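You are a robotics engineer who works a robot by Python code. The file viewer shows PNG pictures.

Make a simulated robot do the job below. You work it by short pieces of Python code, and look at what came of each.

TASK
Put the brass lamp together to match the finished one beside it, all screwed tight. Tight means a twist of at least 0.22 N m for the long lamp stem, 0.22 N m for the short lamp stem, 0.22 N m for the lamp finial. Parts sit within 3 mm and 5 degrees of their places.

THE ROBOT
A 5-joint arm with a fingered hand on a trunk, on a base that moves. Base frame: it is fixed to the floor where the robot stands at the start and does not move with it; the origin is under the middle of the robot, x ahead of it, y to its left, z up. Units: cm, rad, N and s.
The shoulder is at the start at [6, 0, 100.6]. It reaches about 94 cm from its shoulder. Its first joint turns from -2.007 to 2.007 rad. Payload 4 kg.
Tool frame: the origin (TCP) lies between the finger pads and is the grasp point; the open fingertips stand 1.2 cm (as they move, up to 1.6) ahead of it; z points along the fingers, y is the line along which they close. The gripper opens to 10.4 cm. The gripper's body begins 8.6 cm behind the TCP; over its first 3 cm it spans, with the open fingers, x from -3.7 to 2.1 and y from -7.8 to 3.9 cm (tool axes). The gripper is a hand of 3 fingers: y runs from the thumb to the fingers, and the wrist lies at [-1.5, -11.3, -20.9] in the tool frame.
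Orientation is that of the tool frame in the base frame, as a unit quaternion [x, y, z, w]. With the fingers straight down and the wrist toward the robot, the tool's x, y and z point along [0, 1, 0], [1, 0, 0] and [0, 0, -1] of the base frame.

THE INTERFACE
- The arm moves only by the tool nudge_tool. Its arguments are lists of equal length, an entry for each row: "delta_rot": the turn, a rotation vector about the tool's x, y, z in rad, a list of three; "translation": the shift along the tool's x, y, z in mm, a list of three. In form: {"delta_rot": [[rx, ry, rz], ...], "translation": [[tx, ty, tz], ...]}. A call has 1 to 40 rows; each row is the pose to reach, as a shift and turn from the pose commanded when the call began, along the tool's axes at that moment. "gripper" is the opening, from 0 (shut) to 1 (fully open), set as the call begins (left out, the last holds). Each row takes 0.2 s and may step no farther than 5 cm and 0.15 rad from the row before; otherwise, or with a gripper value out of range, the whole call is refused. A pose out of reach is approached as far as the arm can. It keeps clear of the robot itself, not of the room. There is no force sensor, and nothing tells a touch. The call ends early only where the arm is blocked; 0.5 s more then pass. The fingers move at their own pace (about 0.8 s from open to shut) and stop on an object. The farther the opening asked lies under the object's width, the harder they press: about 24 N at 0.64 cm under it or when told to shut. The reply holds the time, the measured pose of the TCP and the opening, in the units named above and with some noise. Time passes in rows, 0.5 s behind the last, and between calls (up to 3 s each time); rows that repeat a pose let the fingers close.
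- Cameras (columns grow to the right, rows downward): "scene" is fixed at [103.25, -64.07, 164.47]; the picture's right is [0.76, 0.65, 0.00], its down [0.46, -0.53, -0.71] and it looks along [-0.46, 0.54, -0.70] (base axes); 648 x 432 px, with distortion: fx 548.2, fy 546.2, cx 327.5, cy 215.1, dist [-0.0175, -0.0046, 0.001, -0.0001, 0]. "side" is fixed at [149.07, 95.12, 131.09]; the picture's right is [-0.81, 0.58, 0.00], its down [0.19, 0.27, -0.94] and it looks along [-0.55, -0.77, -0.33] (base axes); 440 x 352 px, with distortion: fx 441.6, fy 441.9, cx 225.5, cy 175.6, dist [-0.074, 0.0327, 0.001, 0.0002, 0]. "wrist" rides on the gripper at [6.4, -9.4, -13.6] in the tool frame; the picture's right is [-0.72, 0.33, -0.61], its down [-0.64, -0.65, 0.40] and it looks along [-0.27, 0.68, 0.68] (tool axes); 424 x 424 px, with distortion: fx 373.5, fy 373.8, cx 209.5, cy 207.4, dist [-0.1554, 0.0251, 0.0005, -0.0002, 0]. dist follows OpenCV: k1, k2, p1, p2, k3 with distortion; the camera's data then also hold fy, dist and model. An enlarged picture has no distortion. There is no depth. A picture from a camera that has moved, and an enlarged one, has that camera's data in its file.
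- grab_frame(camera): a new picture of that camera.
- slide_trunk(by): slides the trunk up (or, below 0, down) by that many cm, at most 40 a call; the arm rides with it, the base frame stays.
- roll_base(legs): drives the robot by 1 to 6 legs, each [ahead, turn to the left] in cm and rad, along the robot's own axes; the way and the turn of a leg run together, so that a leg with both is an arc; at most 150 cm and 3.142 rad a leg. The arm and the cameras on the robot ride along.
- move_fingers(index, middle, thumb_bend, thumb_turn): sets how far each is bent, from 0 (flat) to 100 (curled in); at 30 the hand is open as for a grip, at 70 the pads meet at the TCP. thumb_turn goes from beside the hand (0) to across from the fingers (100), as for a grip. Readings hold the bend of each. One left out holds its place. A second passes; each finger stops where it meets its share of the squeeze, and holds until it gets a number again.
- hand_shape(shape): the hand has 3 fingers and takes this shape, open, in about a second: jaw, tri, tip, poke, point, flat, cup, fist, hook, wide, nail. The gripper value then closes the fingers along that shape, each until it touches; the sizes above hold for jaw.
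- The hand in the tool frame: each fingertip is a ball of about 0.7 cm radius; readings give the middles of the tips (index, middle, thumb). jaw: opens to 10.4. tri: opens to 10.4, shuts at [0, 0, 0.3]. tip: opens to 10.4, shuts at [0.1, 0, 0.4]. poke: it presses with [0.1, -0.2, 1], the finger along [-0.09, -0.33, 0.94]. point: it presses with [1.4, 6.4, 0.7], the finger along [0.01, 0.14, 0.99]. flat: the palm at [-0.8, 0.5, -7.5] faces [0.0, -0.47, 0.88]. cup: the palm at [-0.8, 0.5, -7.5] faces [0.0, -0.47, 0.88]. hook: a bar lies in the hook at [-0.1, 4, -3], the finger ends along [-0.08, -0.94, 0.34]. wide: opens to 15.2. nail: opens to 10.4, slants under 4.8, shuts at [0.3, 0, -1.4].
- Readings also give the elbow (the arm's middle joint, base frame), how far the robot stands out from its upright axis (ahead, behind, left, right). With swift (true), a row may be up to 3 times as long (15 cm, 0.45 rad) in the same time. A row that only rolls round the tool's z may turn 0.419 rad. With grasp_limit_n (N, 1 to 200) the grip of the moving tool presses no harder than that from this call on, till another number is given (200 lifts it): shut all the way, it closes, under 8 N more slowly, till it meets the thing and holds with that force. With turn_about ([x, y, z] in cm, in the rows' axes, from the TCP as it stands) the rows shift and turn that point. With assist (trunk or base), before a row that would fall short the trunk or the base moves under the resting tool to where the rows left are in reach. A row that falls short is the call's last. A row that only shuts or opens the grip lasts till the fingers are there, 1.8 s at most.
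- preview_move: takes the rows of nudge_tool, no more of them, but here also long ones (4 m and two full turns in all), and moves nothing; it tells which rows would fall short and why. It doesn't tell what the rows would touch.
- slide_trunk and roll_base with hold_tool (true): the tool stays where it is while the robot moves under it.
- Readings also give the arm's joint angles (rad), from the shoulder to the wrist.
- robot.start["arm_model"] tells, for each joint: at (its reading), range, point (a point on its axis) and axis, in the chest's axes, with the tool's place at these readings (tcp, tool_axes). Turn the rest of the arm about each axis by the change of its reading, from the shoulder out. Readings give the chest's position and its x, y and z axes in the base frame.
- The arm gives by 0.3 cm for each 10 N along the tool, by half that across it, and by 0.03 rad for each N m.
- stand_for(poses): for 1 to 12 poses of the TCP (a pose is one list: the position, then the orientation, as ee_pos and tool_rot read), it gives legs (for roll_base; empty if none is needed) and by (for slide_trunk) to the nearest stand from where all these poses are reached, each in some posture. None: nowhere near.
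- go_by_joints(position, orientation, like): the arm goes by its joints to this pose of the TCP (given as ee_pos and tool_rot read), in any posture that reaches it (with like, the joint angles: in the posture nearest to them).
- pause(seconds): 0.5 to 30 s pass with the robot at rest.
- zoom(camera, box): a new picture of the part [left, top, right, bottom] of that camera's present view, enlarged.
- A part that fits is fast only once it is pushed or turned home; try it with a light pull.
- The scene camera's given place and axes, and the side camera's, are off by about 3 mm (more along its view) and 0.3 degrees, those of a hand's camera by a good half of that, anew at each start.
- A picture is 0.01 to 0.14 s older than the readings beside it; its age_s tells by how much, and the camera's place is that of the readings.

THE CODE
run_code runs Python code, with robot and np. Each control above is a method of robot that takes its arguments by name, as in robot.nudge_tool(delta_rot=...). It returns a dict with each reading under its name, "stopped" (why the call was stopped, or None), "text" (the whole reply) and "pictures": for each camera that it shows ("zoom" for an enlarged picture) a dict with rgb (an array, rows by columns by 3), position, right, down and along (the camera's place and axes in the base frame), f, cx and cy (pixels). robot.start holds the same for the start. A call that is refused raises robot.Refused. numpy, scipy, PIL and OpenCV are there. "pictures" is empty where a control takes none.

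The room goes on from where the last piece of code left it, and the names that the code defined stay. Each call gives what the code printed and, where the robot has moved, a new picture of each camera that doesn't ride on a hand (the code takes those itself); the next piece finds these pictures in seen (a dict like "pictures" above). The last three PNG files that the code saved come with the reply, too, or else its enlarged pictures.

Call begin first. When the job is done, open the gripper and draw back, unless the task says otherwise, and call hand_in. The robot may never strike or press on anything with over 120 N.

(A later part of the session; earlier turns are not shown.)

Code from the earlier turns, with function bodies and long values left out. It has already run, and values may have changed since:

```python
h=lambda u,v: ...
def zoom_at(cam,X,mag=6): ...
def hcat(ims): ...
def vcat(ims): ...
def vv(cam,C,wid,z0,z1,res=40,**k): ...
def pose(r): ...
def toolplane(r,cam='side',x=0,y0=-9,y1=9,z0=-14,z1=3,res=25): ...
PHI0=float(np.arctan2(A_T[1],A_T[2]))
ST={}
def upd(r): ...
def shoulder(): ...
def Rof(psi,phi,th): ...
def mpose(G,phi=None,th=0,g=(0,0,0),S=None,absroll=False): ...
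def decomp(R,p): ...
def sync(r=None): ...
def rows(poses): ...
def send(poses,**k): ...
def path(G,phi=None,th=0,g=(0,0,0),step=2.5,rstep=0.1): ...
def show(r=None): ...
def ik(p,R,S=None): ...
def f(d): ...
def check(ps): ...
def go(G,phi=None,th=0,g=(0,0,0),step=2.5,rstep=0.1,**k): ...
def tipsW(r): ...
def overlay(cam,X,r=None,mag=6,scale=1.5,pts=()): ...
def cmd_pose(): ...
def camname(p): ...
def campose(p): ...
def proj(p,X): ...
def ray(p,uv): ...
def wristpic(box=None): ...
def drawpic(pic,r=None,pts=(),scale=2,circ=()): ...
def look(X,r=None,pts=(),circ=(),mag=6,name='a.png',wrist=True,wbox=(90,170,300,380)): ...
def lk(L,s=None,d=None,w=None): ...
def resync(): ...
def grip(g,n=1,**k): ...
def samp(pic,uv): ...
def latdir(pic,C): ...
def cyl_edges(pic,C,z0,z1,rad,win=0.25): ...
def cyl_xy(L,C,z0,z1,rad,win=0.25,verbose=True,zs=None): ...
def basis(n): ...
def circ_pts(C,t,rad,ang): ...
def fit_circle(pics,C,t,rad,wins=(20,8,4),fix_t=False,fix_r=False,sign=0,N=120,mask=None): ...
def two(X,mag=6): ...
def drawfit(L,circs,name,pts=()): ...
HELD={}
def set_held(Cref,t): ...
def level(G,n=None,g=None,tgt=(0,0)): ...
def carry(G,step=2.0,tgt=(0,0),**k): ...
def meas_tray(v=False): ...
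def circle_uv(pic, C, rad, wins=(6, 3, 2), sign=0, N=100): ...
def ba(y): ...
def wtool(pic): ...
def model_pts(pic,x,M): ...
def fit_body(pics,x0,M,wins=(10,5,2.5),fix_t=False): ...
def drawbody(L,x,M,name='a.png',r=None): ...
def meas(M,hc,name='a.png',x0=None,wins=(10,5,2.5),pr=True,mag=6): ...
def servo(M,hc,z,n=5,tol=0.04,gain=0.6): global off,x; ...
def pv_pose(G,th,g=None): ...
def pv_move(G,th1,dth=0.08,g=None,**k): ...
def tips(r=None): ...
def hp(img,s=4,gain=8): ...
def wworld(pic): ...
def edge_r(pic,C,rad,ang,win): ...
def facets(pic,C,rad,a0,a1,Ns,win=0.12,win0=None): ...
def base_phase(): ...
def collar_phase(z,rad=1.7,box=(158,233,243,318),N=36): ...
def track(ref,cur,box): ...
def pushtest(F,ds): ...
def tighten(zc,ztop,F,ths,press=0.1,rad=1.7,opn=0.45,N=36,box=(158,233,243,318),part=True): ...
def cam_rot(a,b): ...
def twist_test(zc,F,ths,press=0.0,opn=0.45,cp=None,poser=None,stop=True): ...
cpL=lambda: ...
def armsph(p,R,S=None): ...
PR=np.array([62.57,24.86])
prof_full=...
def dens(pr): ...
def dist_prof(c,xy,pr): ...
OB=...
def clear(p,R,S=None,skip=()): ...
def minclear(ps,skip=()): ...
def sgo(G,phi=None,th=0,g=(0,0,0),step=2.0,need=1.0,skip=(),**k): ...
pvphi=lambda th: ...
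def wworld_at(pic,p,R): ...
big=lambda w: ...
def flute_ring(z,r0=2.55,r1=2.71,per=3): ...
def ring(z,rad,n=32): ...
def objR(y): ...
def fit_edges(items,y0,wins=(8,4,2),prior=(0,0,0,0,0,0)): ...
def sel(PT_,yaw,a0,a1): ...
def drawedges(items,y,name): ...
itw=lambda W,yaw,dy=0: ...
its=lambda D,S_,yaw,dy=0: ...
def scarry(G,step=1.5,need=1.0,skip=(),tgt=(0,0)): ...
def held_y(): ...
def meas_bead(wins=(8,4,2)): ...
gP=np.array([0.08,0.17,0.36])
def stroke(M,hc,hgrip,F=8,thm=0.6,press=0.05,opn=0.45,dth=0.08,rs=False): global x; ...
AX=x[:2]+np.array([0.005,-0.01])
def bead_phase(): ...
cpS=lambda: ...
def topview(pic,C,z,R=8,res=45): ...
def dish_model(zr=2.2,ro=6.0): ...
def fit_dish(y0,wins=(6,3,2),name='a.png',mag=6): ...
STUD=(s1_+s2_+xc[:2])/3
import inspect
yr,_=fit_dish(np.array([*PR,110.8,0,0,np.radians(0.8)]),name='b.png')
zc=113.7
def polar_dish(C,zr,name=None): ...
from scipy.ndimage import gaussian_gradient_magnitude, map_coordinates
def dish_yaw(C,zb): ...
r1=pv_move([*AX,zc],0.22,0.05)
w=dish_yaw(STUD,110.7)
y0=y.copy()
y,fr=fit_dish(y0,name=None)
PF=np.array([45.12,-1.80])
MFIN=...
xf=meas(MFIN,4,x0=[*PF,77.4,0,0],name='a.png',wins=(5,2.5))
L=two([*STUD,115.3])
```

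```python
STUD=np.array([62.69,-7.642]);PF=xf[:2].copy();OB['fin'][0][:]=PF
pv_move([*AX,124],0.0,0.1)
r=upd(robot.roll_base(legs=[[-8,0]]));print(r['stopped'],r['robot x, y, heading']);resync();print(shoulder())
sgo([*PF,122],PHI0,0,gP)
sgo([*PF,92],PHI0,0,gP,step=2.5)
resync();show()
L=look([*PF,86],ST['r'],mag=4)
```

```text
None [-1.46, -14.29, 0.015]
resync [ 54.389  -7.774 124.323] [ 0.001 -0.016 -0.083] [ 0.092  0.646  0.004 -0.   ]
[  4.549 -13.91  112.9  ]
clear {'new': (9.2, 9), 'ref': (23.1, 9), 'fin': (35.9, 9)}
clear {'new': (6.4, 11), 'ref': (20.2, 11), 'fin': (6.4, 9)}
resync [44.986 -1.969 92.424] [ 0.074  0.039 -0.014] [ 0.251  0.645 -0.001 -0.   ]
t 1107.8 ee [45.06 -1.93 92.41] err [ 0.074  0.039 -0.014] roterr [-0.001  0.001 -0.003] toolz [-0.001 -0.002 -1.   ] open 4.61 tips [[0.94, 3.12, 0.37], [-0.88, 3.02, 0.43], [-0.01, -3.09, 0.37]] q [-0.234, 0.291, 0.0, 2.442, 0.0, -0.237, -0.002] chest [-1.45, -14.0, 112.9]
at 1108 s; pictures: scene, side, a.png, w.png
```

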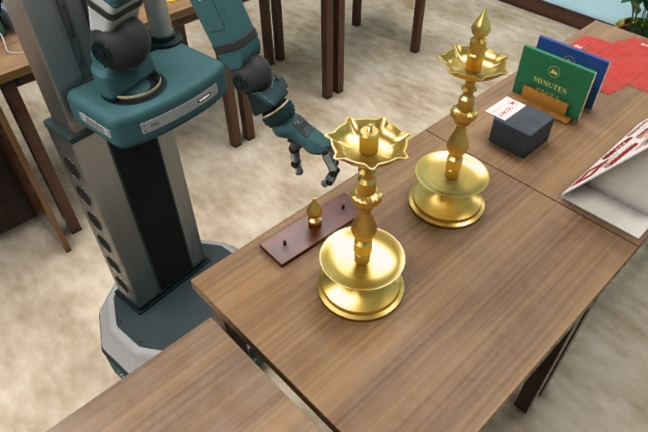

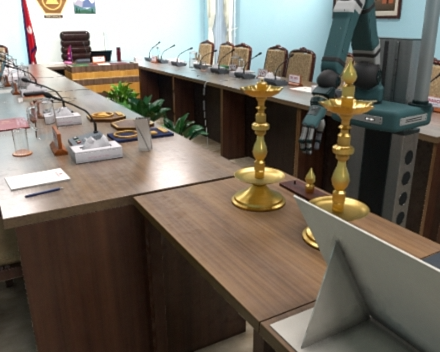

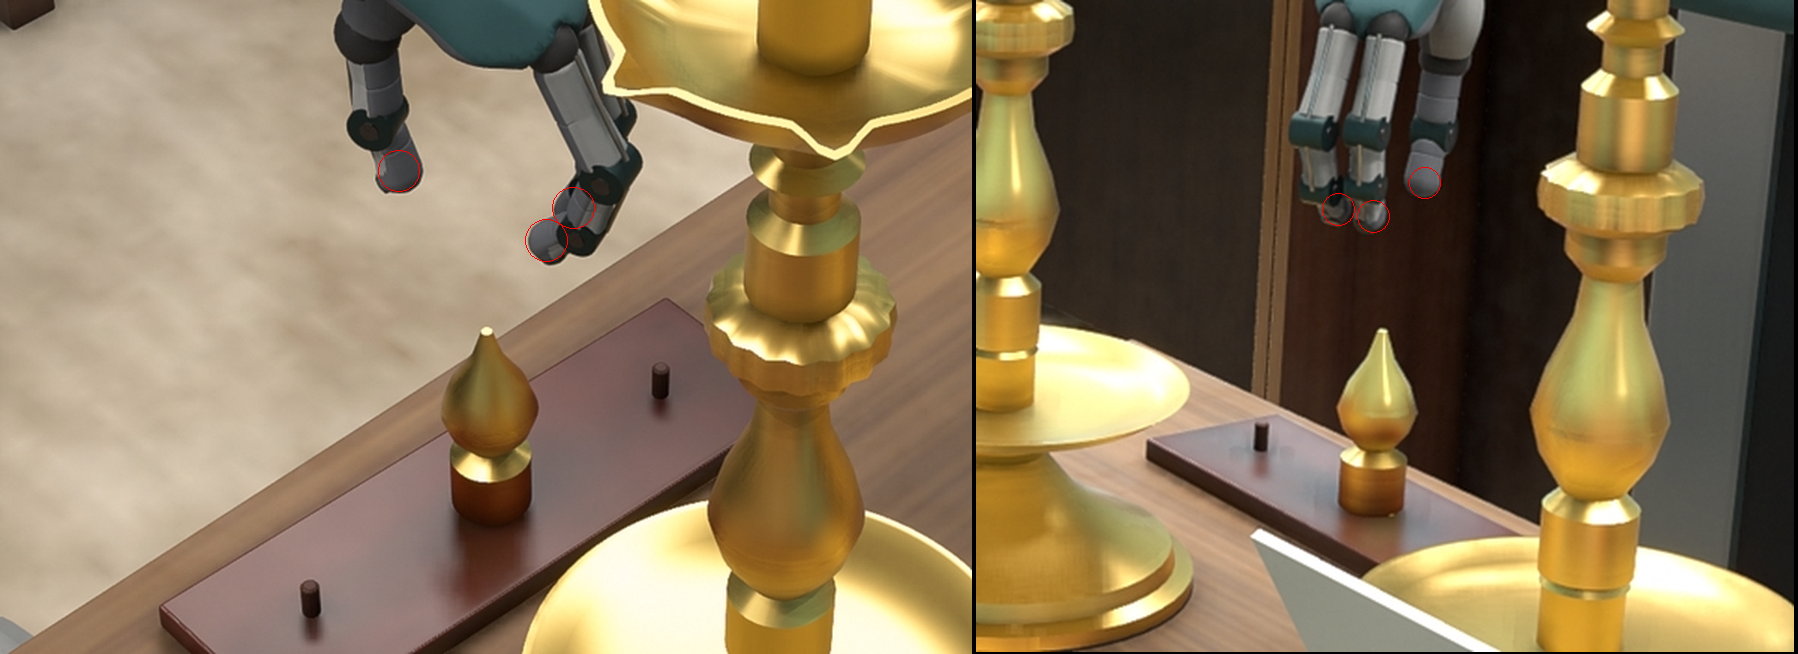

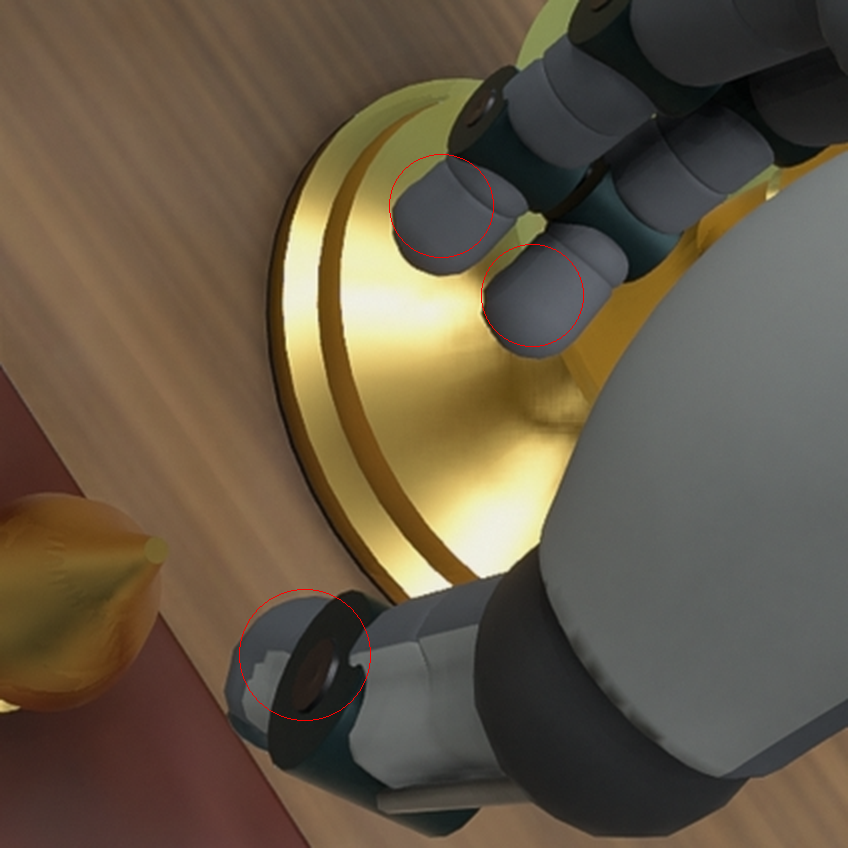

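```python
grip(0.55,2)
sgo([*PF,80.3],PHI0,0,gP,step=1.2,skip=('fin',))
resync();go([*PF,80.3],PHI0,0,gP)
show()
L=look([*PF,83],ST['r'],mag=6,pts=[[*PF,85.8]],wbox=(60,100,360,400))
```

```text
clear {'new': (5.1, 11), 'ref': (19.0, 11)}
resync [44.947 -1.927 80.61 ] [0.133 0.067 0.25 ] [0.252 0.646 0.001 0.   ]
t 1112.6 ee [45.08 -1.86 80.85] err [0.106 0.094 0.19 ] roterr [ 0.    -0.    -0.001] toolz [ 0.  0. -1.] open 5.59 tips [[0.9, 3.65, 0.42], [-0.87, 3.49, 0.41], [-0.04, -3.57, 0.3]] q [-0.237, 0.691, 0.0, 2.377, 0.0, -0.572, 0.002] chest [-1.45, -14.0, 112.9]
at 1113 s; pictures: scene, side, a.png, w.png
```

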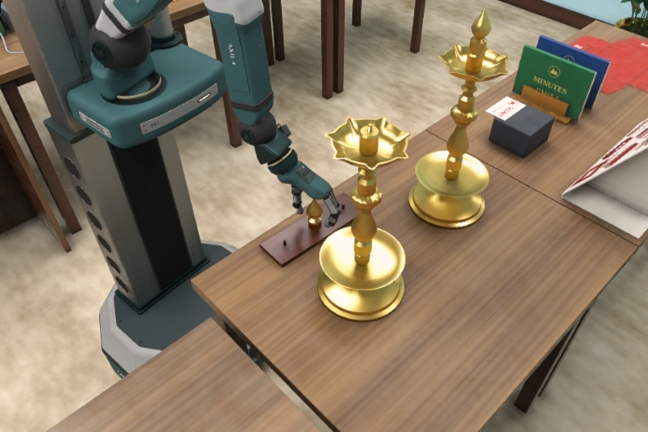

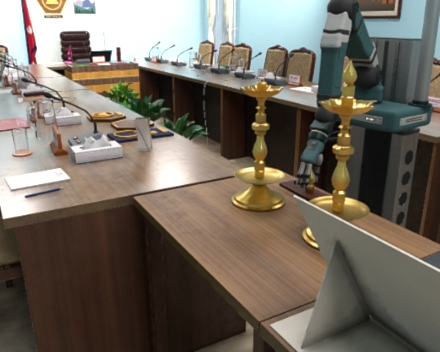

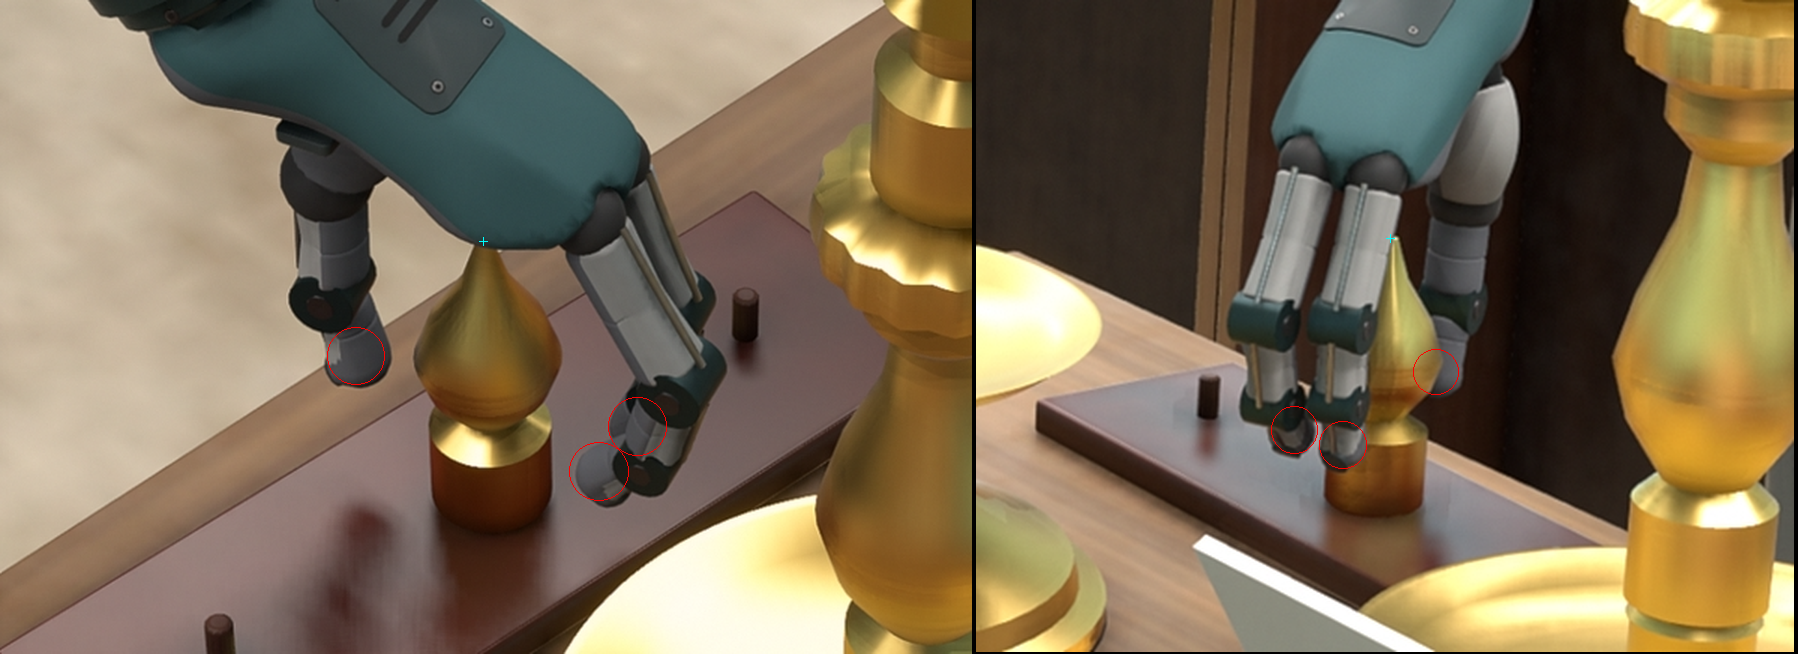

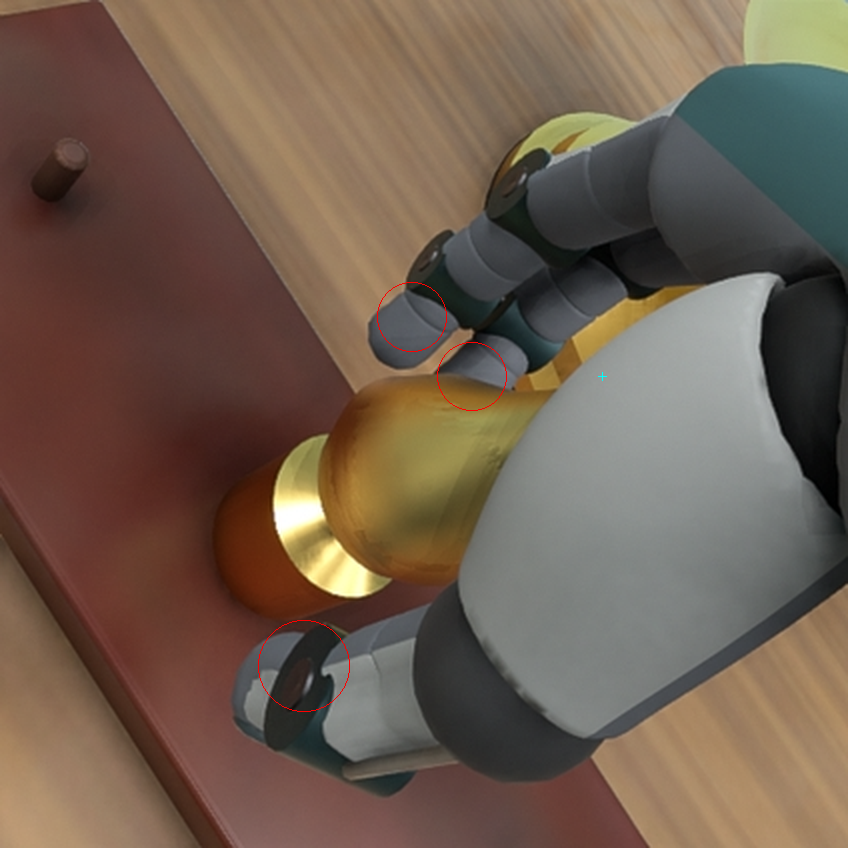

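```python
e=np.array(ST['r']['ee_pos'])-ST['p'];print(e)
G=np.array([*(PF-np.array([0.08,0.06])),78.88])
go(G,PHI0,0,gP,step=0.4);show()
r=grip(0,4,grasp_limit_n=4);print(tips(r))
x=meas(MFIN,4,x0=xf,wins=(5,2.5),name=None)
r=grip(0,3,grasp_limit_n=14);print(tips(r))
x=meas(MFIN,4,x0=xf,wins=(5,2.5));show()
drawpic(wristpic((60,100,360,400)),r,(),2,()).save('w.png')
```

```text
[0.106 0.094 0.19 ]
t 1113.8 ee [44.98 -1.97 79.18] err [ 0.086  0.044 -0.06 ] roterr [ 0. -0.  0.] toolz [ 0.  0. -1.] open 5.59 tips [[0.9, 3.65, 0.42], [-0.87, 3.49, 0.41], [-0.04, -3.57, 0.3]] q [-0.234, 0.742, 0.0, 2.361, 0.0, -0.607, -0.002] chest [-1.44, -13.99, 112.9]
[[0.87, 1.85, 0.45], [-0.91, 1.67, 0.39], [-0.03, -2.17, 0.33]]
bottom [45.056 -1.831 77.409] off [-17.634   5.811] tilt [-0.003 -0.007] exp [45.119 -1.834 77.337] 0.64
[[0.84, 1.69, 0.42], [-0.93, 1.54, 0.46], [0.02, -2.04, 0.27]]
bottom [45.038 -1.833 77.411] off [-17.652   5.809] tilt [-0.003 -0.006] exp [45.119 -1.834 77.337] 0.6
t 1116.8 ee [44.94 -1.96 79.15] err [ 0.046  0.054 -0.09 ] roterr [ 0. -0.  0.] toolz [ 0.  0. -1.] open 2.0 tips [[0.84, 1.69, 0.42], [-0.93, 1.54, 0.46], [0.02, -2.04, 0.27]] q [-0.234, 0.742, 0.0, 2.361, 0.0, -0.609, -0.002] chest [-1.45, -13.99, 112.9]
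at 1117 s; pictures: scene, side, a.png, w.png
```

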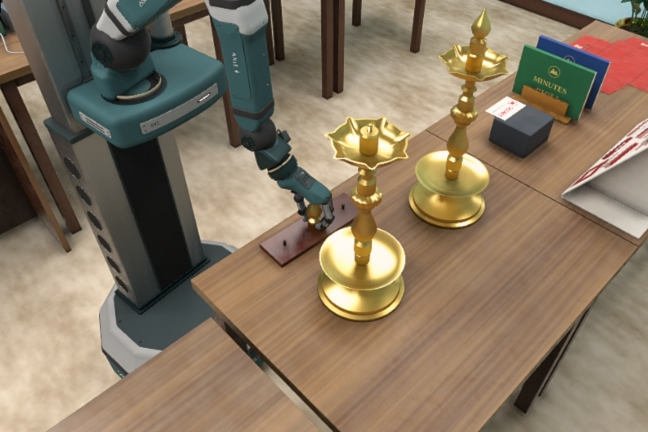

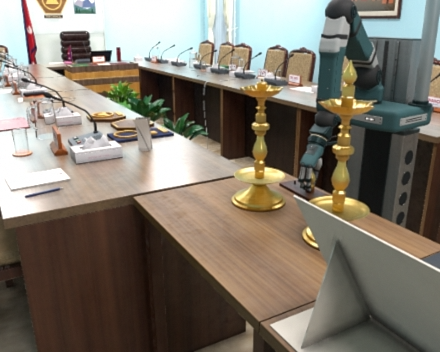

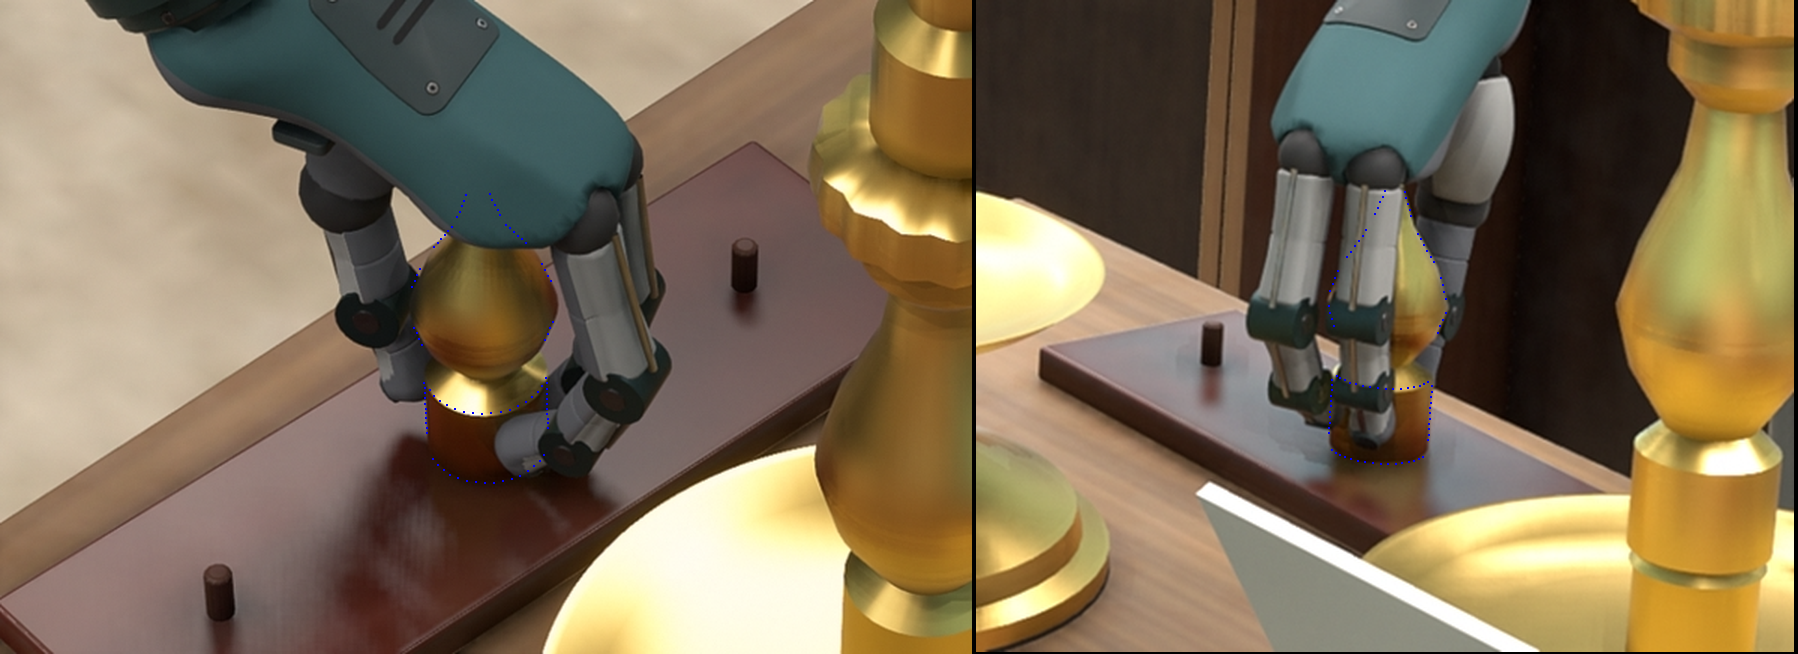

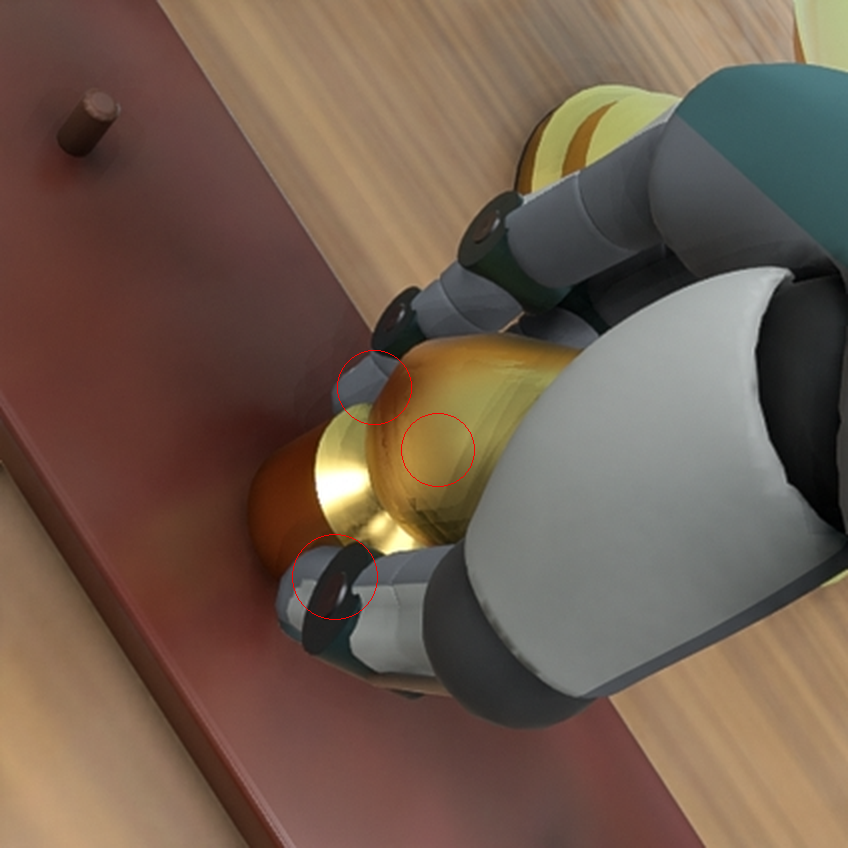

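```python
set_held(x[:3],x[3:5]);print(HELD['g'])
G0=ST['p']+ST['R']@HELD['g']
go(G0+[0,0,0.7],PHI0,0,HELD['g'],step=0.2);x=meas(MFIN,4,wins=(5,2.5),name=None)
go(G0+[0,0,3],PHI0,0,HELD['g'],step=0.3);x=meas(MFIN,4,wins=(5,2.5));show()
```

```text
[0.14  0.184 1.829]
bottom [45.029 -1.826 78.077] off [-17.661   5.816] tilt [0.004 0.009] exp [45.038 -1.833 78.111] 0.57
bottom [45.019 -1.821 80.43 ] off [-17.671   5.821] tilt [0.003 0.019] exp [45.038 -1.833 80.411] 0.57
t 1120.1 ee [44.97 -2.07 82.28] err [ 0.076 -0.056  0.04 ] roterr [ 0.    -0.    -0.001] toolz [ 0.  0. -1.] open 1.95 tips [[0.88, 1.72, 0.32], [-0.89, 1.55, 0.37], [0.02, -2.04, 0.27]] q [-0.234, 0.634, 0.0, 2.396, 0.0, -0.536, 0.0] chest [-1.38, -14.03, 112.93]
at 1120 s; pictures: scene, side, a.png
```

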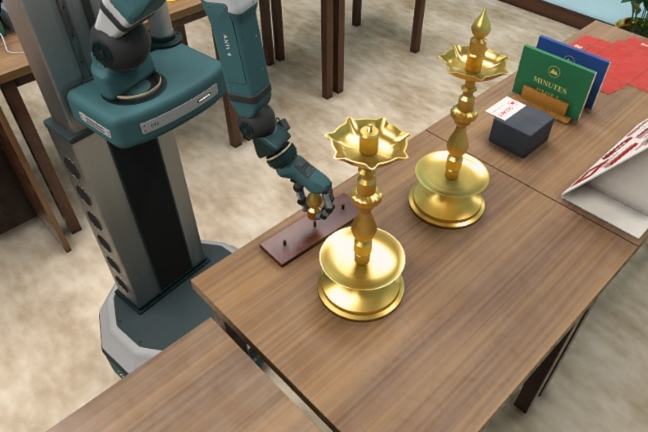

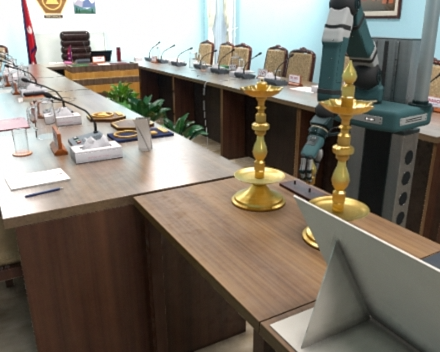

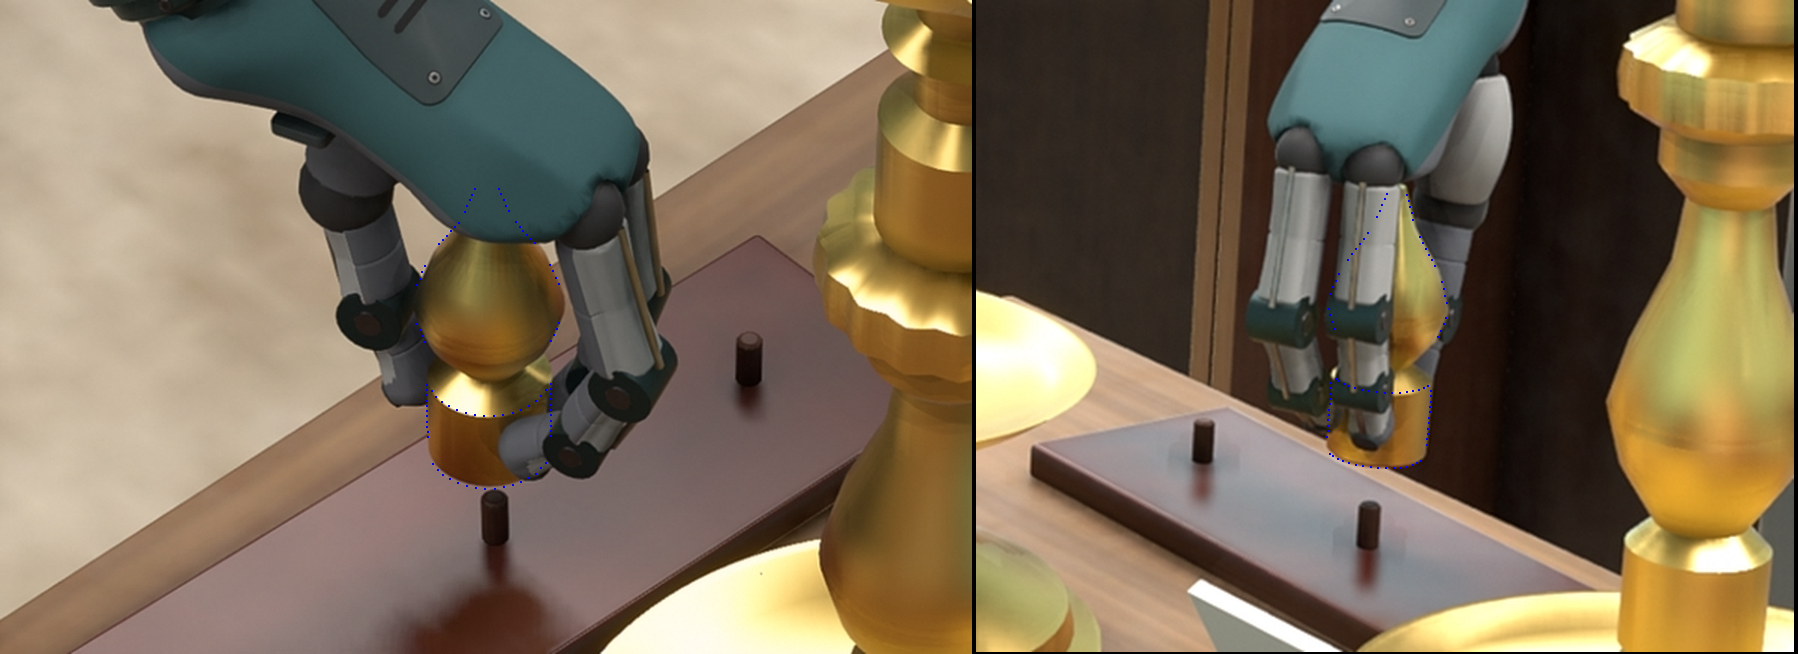

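```python
grip(0,2,grasp_limit_n=20);x=meas(MFIN,4,x0=x,wins=(5,2.5),name=None)
set_held(x[:3],x[3:5])
scarry([*PF,90],step=1.2,skip=('fin',));x=meas(MFIN,4,wins=(6,3),name=None)
OB.pop('fin')
scarry([*PF,121],step=2);x=meas(MFIN,4,wins=(8,4,2.5),name=None)
resync();set_held(x[:3],x[3:5])
scarry([*STUD,119],step=1.5);x=meas(MFIN,4,wins=(8,4,2.5));show()
```

```text
bottom [45.004 -1.795 80.51 ] off [-17.686   5.847] tilt [0.009 0.024] exp [45.019 -1.821 80.43 ] 0.55
clear {'new': (5.4, 11), 'ref': (19.2, 11)}
bottom [45.058 -1.889 89.868] off [-17.632   5.753] tilt [-0.003  0.004] exp [45.119 -1.834 90.   ] 0.59
clear {'new': (6.2, 11), 'ref': (20.6, 11)}
bottom [ 45.055  -1.965 120.703] off [-17.635   5.677] tilt [ 0.002 -0.009] exp [ 45.119  -1.834 121.   ] 0.57
resync [ 45.025  -2.054 122.76 ] [-0.035  0.024 -0.13 ] [ 0.248  0.661  0.034 -0.001]
clear {'new': (4.8, 9), 'ref': (22.9, 9)}
bottom [ 62.606  -7.559 119.081] off [-0.084  0.083] tilt [ 0.004 -0.003] exp [ 62.69   -7.642 119.   ] 0.62
t 1130.0 ee [ 62.63  -7.79 121.08] err [-0.015 -0.084  0.023] roterr [-0.002 -0.001  0.004] toolz [ 0.015  0.01  -1.   ] open 1.85 tips [[0.81, 1.56, 0.4], [-0.94, 1.41, 0.42], [0.0, -1.9, 0.29]] q [-0.063, 0.223, 0.0, 1.55, 0.0, 0.707, 0.014] chest [-1.4, -14.04, 112.93]
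at 1130 s; pictures: scene, side, a.png
```

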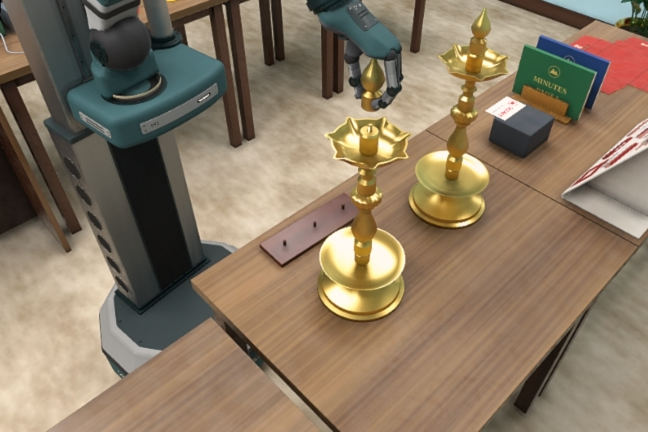

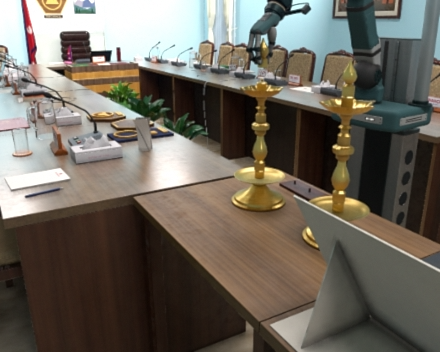

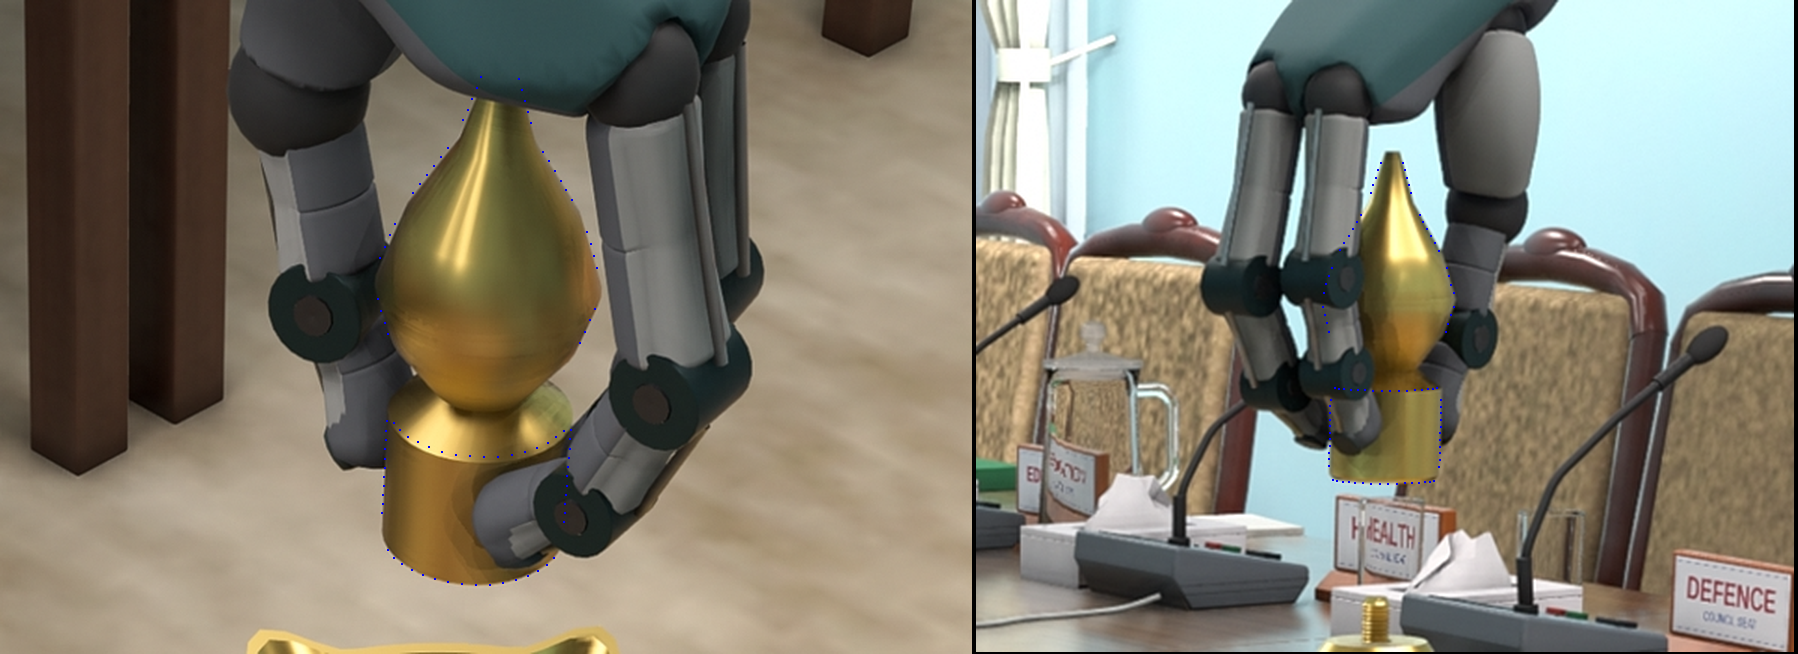

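```python
set_held(x[:3],x[3:5]);off=np.zeros(2)
carry([*STUD,116.7],step=0.5);x=meas(MFIN,3,wins=(8,4,2.5))
L=two([*STUD,116.5]);cyl_xy(L,[*STUD,115.3],115.0,115.7,0.385,win=0.15,zs=(114.9,115.5))
servo(MFIN,3,116.25,n=6,tol=0.035)
print(off)
hcat([vv('scene',STUD,5,112.5,119.5,80),vv('side',STUD,5,112.5,119.5,80)]).save('b.png')
```

```text
bottom [ 62.746  -7.671 116.647] off [ 0.056 -0.029] tilt [0.003 0.   ] exp [ 62.69   -7.642 116.7  ] 0.57
cyl [62.712 -7.614] [(0.035, 0.349, [30.5, 21.700000762939453]), (0.001, 0.356, [10.600000381469727, 16.700000762939453])]
bottom [ 62.767  -7.515 116.22 ] off [0.077 0.127] tilt [-0.001 -0.013] exp [ 62.656  -7.625 116.25 ] 0.58
bottom [ 62.718  -7.564 116.21 ] off [0.028 0.078] tilt [-0.001 -0.013] exp [ 62.61   -7.701 116.25 ] 0.57
bottom [ 62.664  -7.628 116.216] off [-0.026  0.014] tilt [-0.001 -0.012] exp [ 62.593  -7.747 116.25 ] 0.57
[-0.097 -0.105]
at 1133 s; pictures: scene, side, a.png, b.png
```

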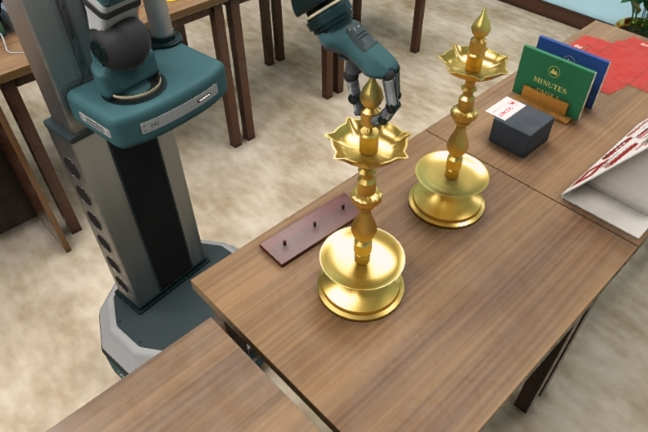

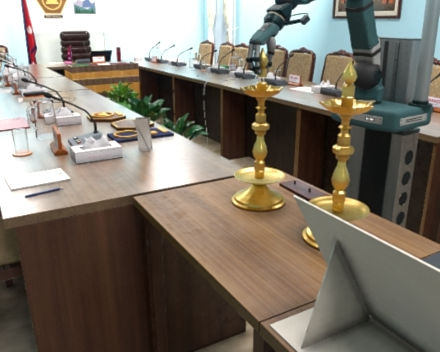

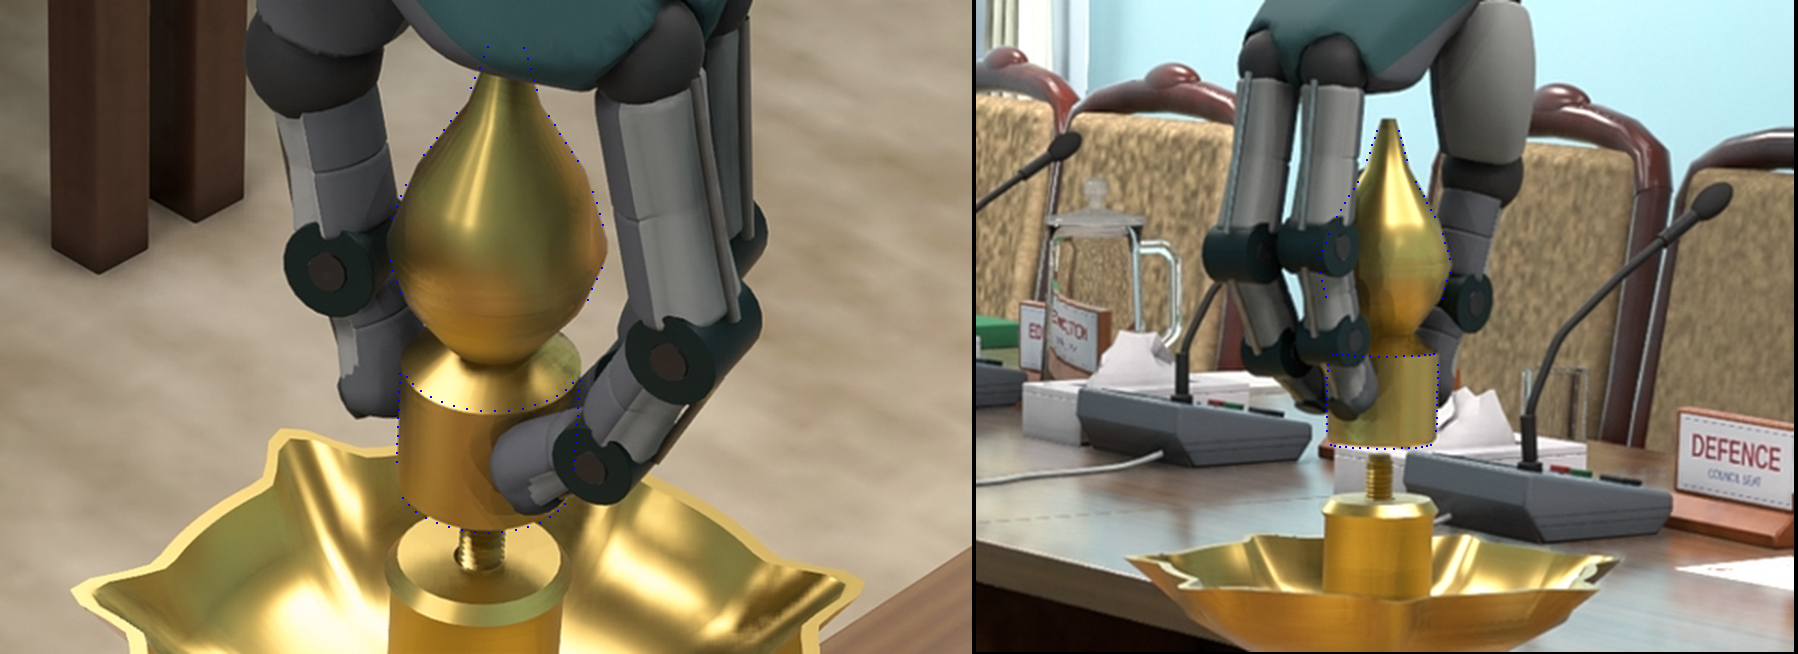

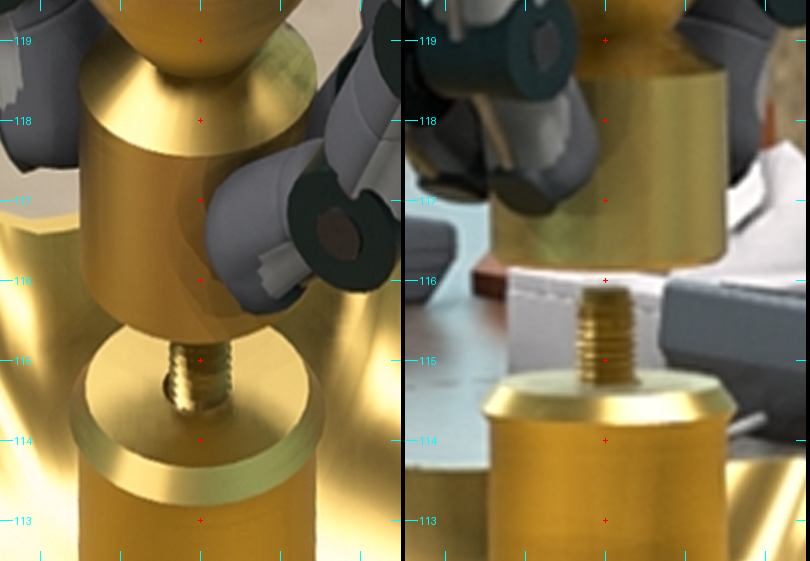

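```python
for z in np.arange(116.05,114.9,-0.15):
    off-=0.5*(x[:2]-STUD); r=carry([*(STUD+off),z],step=0.15); x=meas(MFIN,3,x0=[*x[:2],x[2]-0.08,*x[3:5]],wins=(6,3,2))
    print('   z cmd %.2f'%z,'lag %.2f'%(x[2]-z),r['stopped'],tips(r))
    if x[2]-z>0.22: print('not following');break
hcat([vv('scene',STUD,5,112.5,119.5,80),vv('side',STUD,5,112.5,119.5,80)]).save('b.png')
```

```text
bottom [ 62.565  -7.601 116.012] off [-0.125  0.041] tilt [ 0.    -0.001] exp [ 62.664  -7.628 116.136] 0.67
   z cmd 116.05 lag -0.04 None [[0.91, 1.59, 0.37], [-0.81, 1.51, 0.43], [0.04, -1.93, 0.24]]
bottom [ 62.814  -7.664 115.9  ] off [ 0.124 -0.022] tilt [-0.005 -0.004] exp [ 62.565  -7.601 115.932] 0.66
   z cmd 115.90 lag 0.00 None [[0.91, 1.59, 0.37], [-0.81, 1.51, 0.43], [0.04, -1.93, 0.24]]
bottom [ 62.764  -7.575 115.767] off [0.074 0.067] tilt [-0.004  0.008] exp [ 62.814  -7.664 115.82 ] 0.6
   z cmd 115.75 lag 0.02 None [[0.91, 1.59, 0.37], [-0.78, 1.42, 0.4], [0.1, -2.03, 0.23]]
bottom [ 62.647  -7.683 115.608] off [-0.043 -0.041] tilt [0.002 0.01 ] exp [ 62.764  -7.575 115.687] 0.62
   z cmd 115.60 lag 0.01 None [[0.91, 1.59, 0.37], [-0.78, 1.42, 0.4], [0.1, -2.03, 0.23]]
bottom [ 62.697  -7.67  115.365] off [ 0.007 -0.028] tilt [0.001 0.01 ] exp [ 62.647  -7.683 115.528] 0.61
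   z cmd 115.45 lag -0.08 None [[0.91, 1.59, 0.37], [-0.78, 1.42, 0.4], [0.1, -2.03, 0.23]]
bottom [ 62.685  -7.643 115.201] off [-0.005 -0.001] tilt [ 0.003 -0.001] exp [ 62.697  -7.67  115.285] 0.65
   z cmd 115.30 lag -0.10 None [[0.91, 1.59, 0.37], [-0.78, 1.42, 0.4], [0.1, -2.03, 0.23]]
bottom [ 62.69   -7.646 115.204] off [-0.    -0.004] tilt [ 0.003 -0.002] exp [ 62.685  -7.643 115.121] 0.61
   z cmd 115.15 lag 0.05 None [[0.91, 1.59, 0.37], [-0.78, 1.42, 0.4], [0.1, -2.03, 0.23]]
bottom [ 62.686  -7.644 115.202] off [-0.004 -0.002] tilt [ 0.003 -0.   ] exp [ 62.69   -7.646 115.124] 0.63
   z cmd 115.00 lag 0.20 None [[0.91, 1.59, 0.37], [-0.78, 1.42, 0.4], [0.1, -2.03, 0.23]]
at 1139 s; pictures: scene, side, a.png, b.png
```

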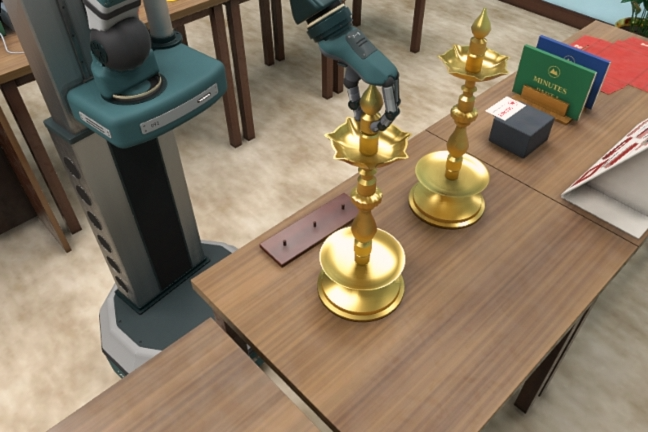

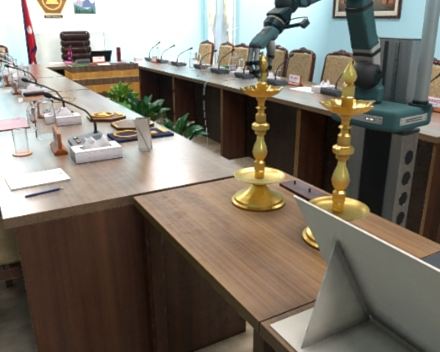

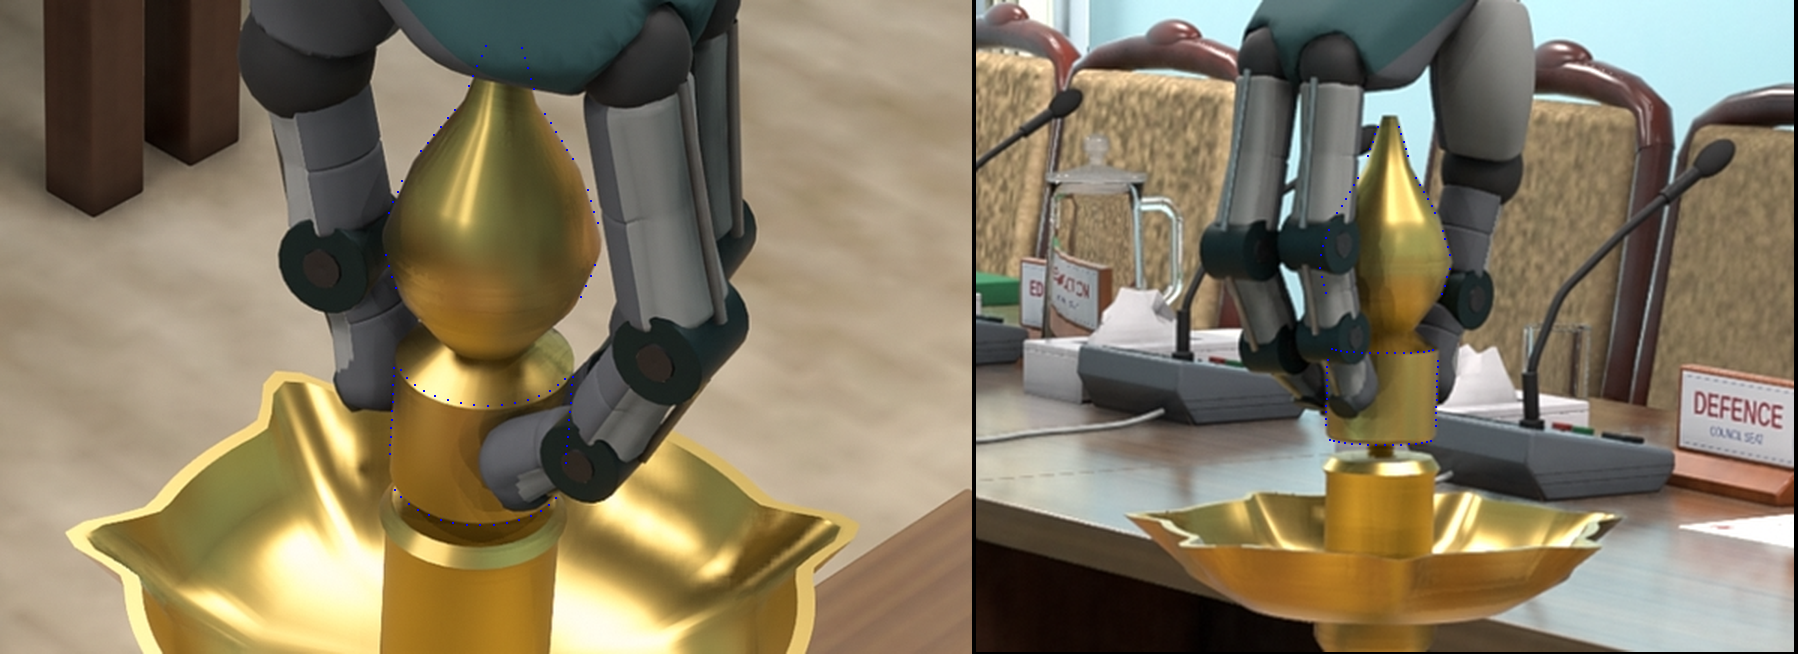

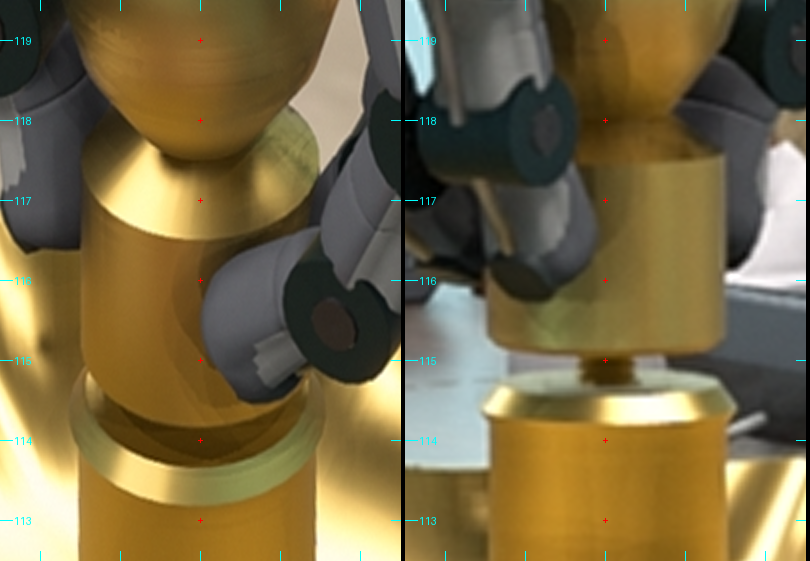

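```python
AX=np.array([62.69,-7.644]);OB['new'][0]=AX
carry([*(STUD+off),115.12],step=0.15)
grip(0,2,grasp_limit_n=8);resync()
G=ST['p']+ST['R']@gP;print(G,G[2]-x[2])
r=pv_move([*AX,G[2]],0.45,0.05);x=meas(MFIN,3,x0=x,wins=(5,2.5),name='b.png');print(tips(r))
grip(0,1,grasp_limit_n=3);r=grip(0.48,3);x=meas(MFIN,3,x0=x,wins=(5,2.5),name=None)
pv_move([*AX,x[2]+1.55],-0.6,0.1);x=meas(MFIN,3,x0=x,wins=(5,2.5));print(base_phase()[1],dish_yaw(STUD,110.7))
```

```text
resync [ 62.62   -7.917 117.029] [ 0.08  -0.073  0.121] [ 0.077  0.664  0.014 -0.   ]
[ 62.79   -7.822 116.673] 1.470582731806985
bottom [ 62.685  -7.654 115.218] off [-0.005 -0.012] tilt [0.005 0.008] exp [ 62.686  -7.644 115.202] 0.65
[[0.99, 1.63, 0.47], [-0.92, 1.62, 0.36], [0.01, -1.95, 0.26]]
bottom [ 62.684  -7.646 115.197] off [-0.006 -0.004] tilt [0.001 0.   ] exp [ 62.685  -7.654 115.218] 0.67
bottom [ 62.678  -7.63  115.265] off [-0.012  0.012] tilt [ 0.019 -0.025] exp [ 62.684  -7.646 115.197] 0.6
-0.54 4.2
at 1147 s; pictures: scene, side, b.png, a.png
```

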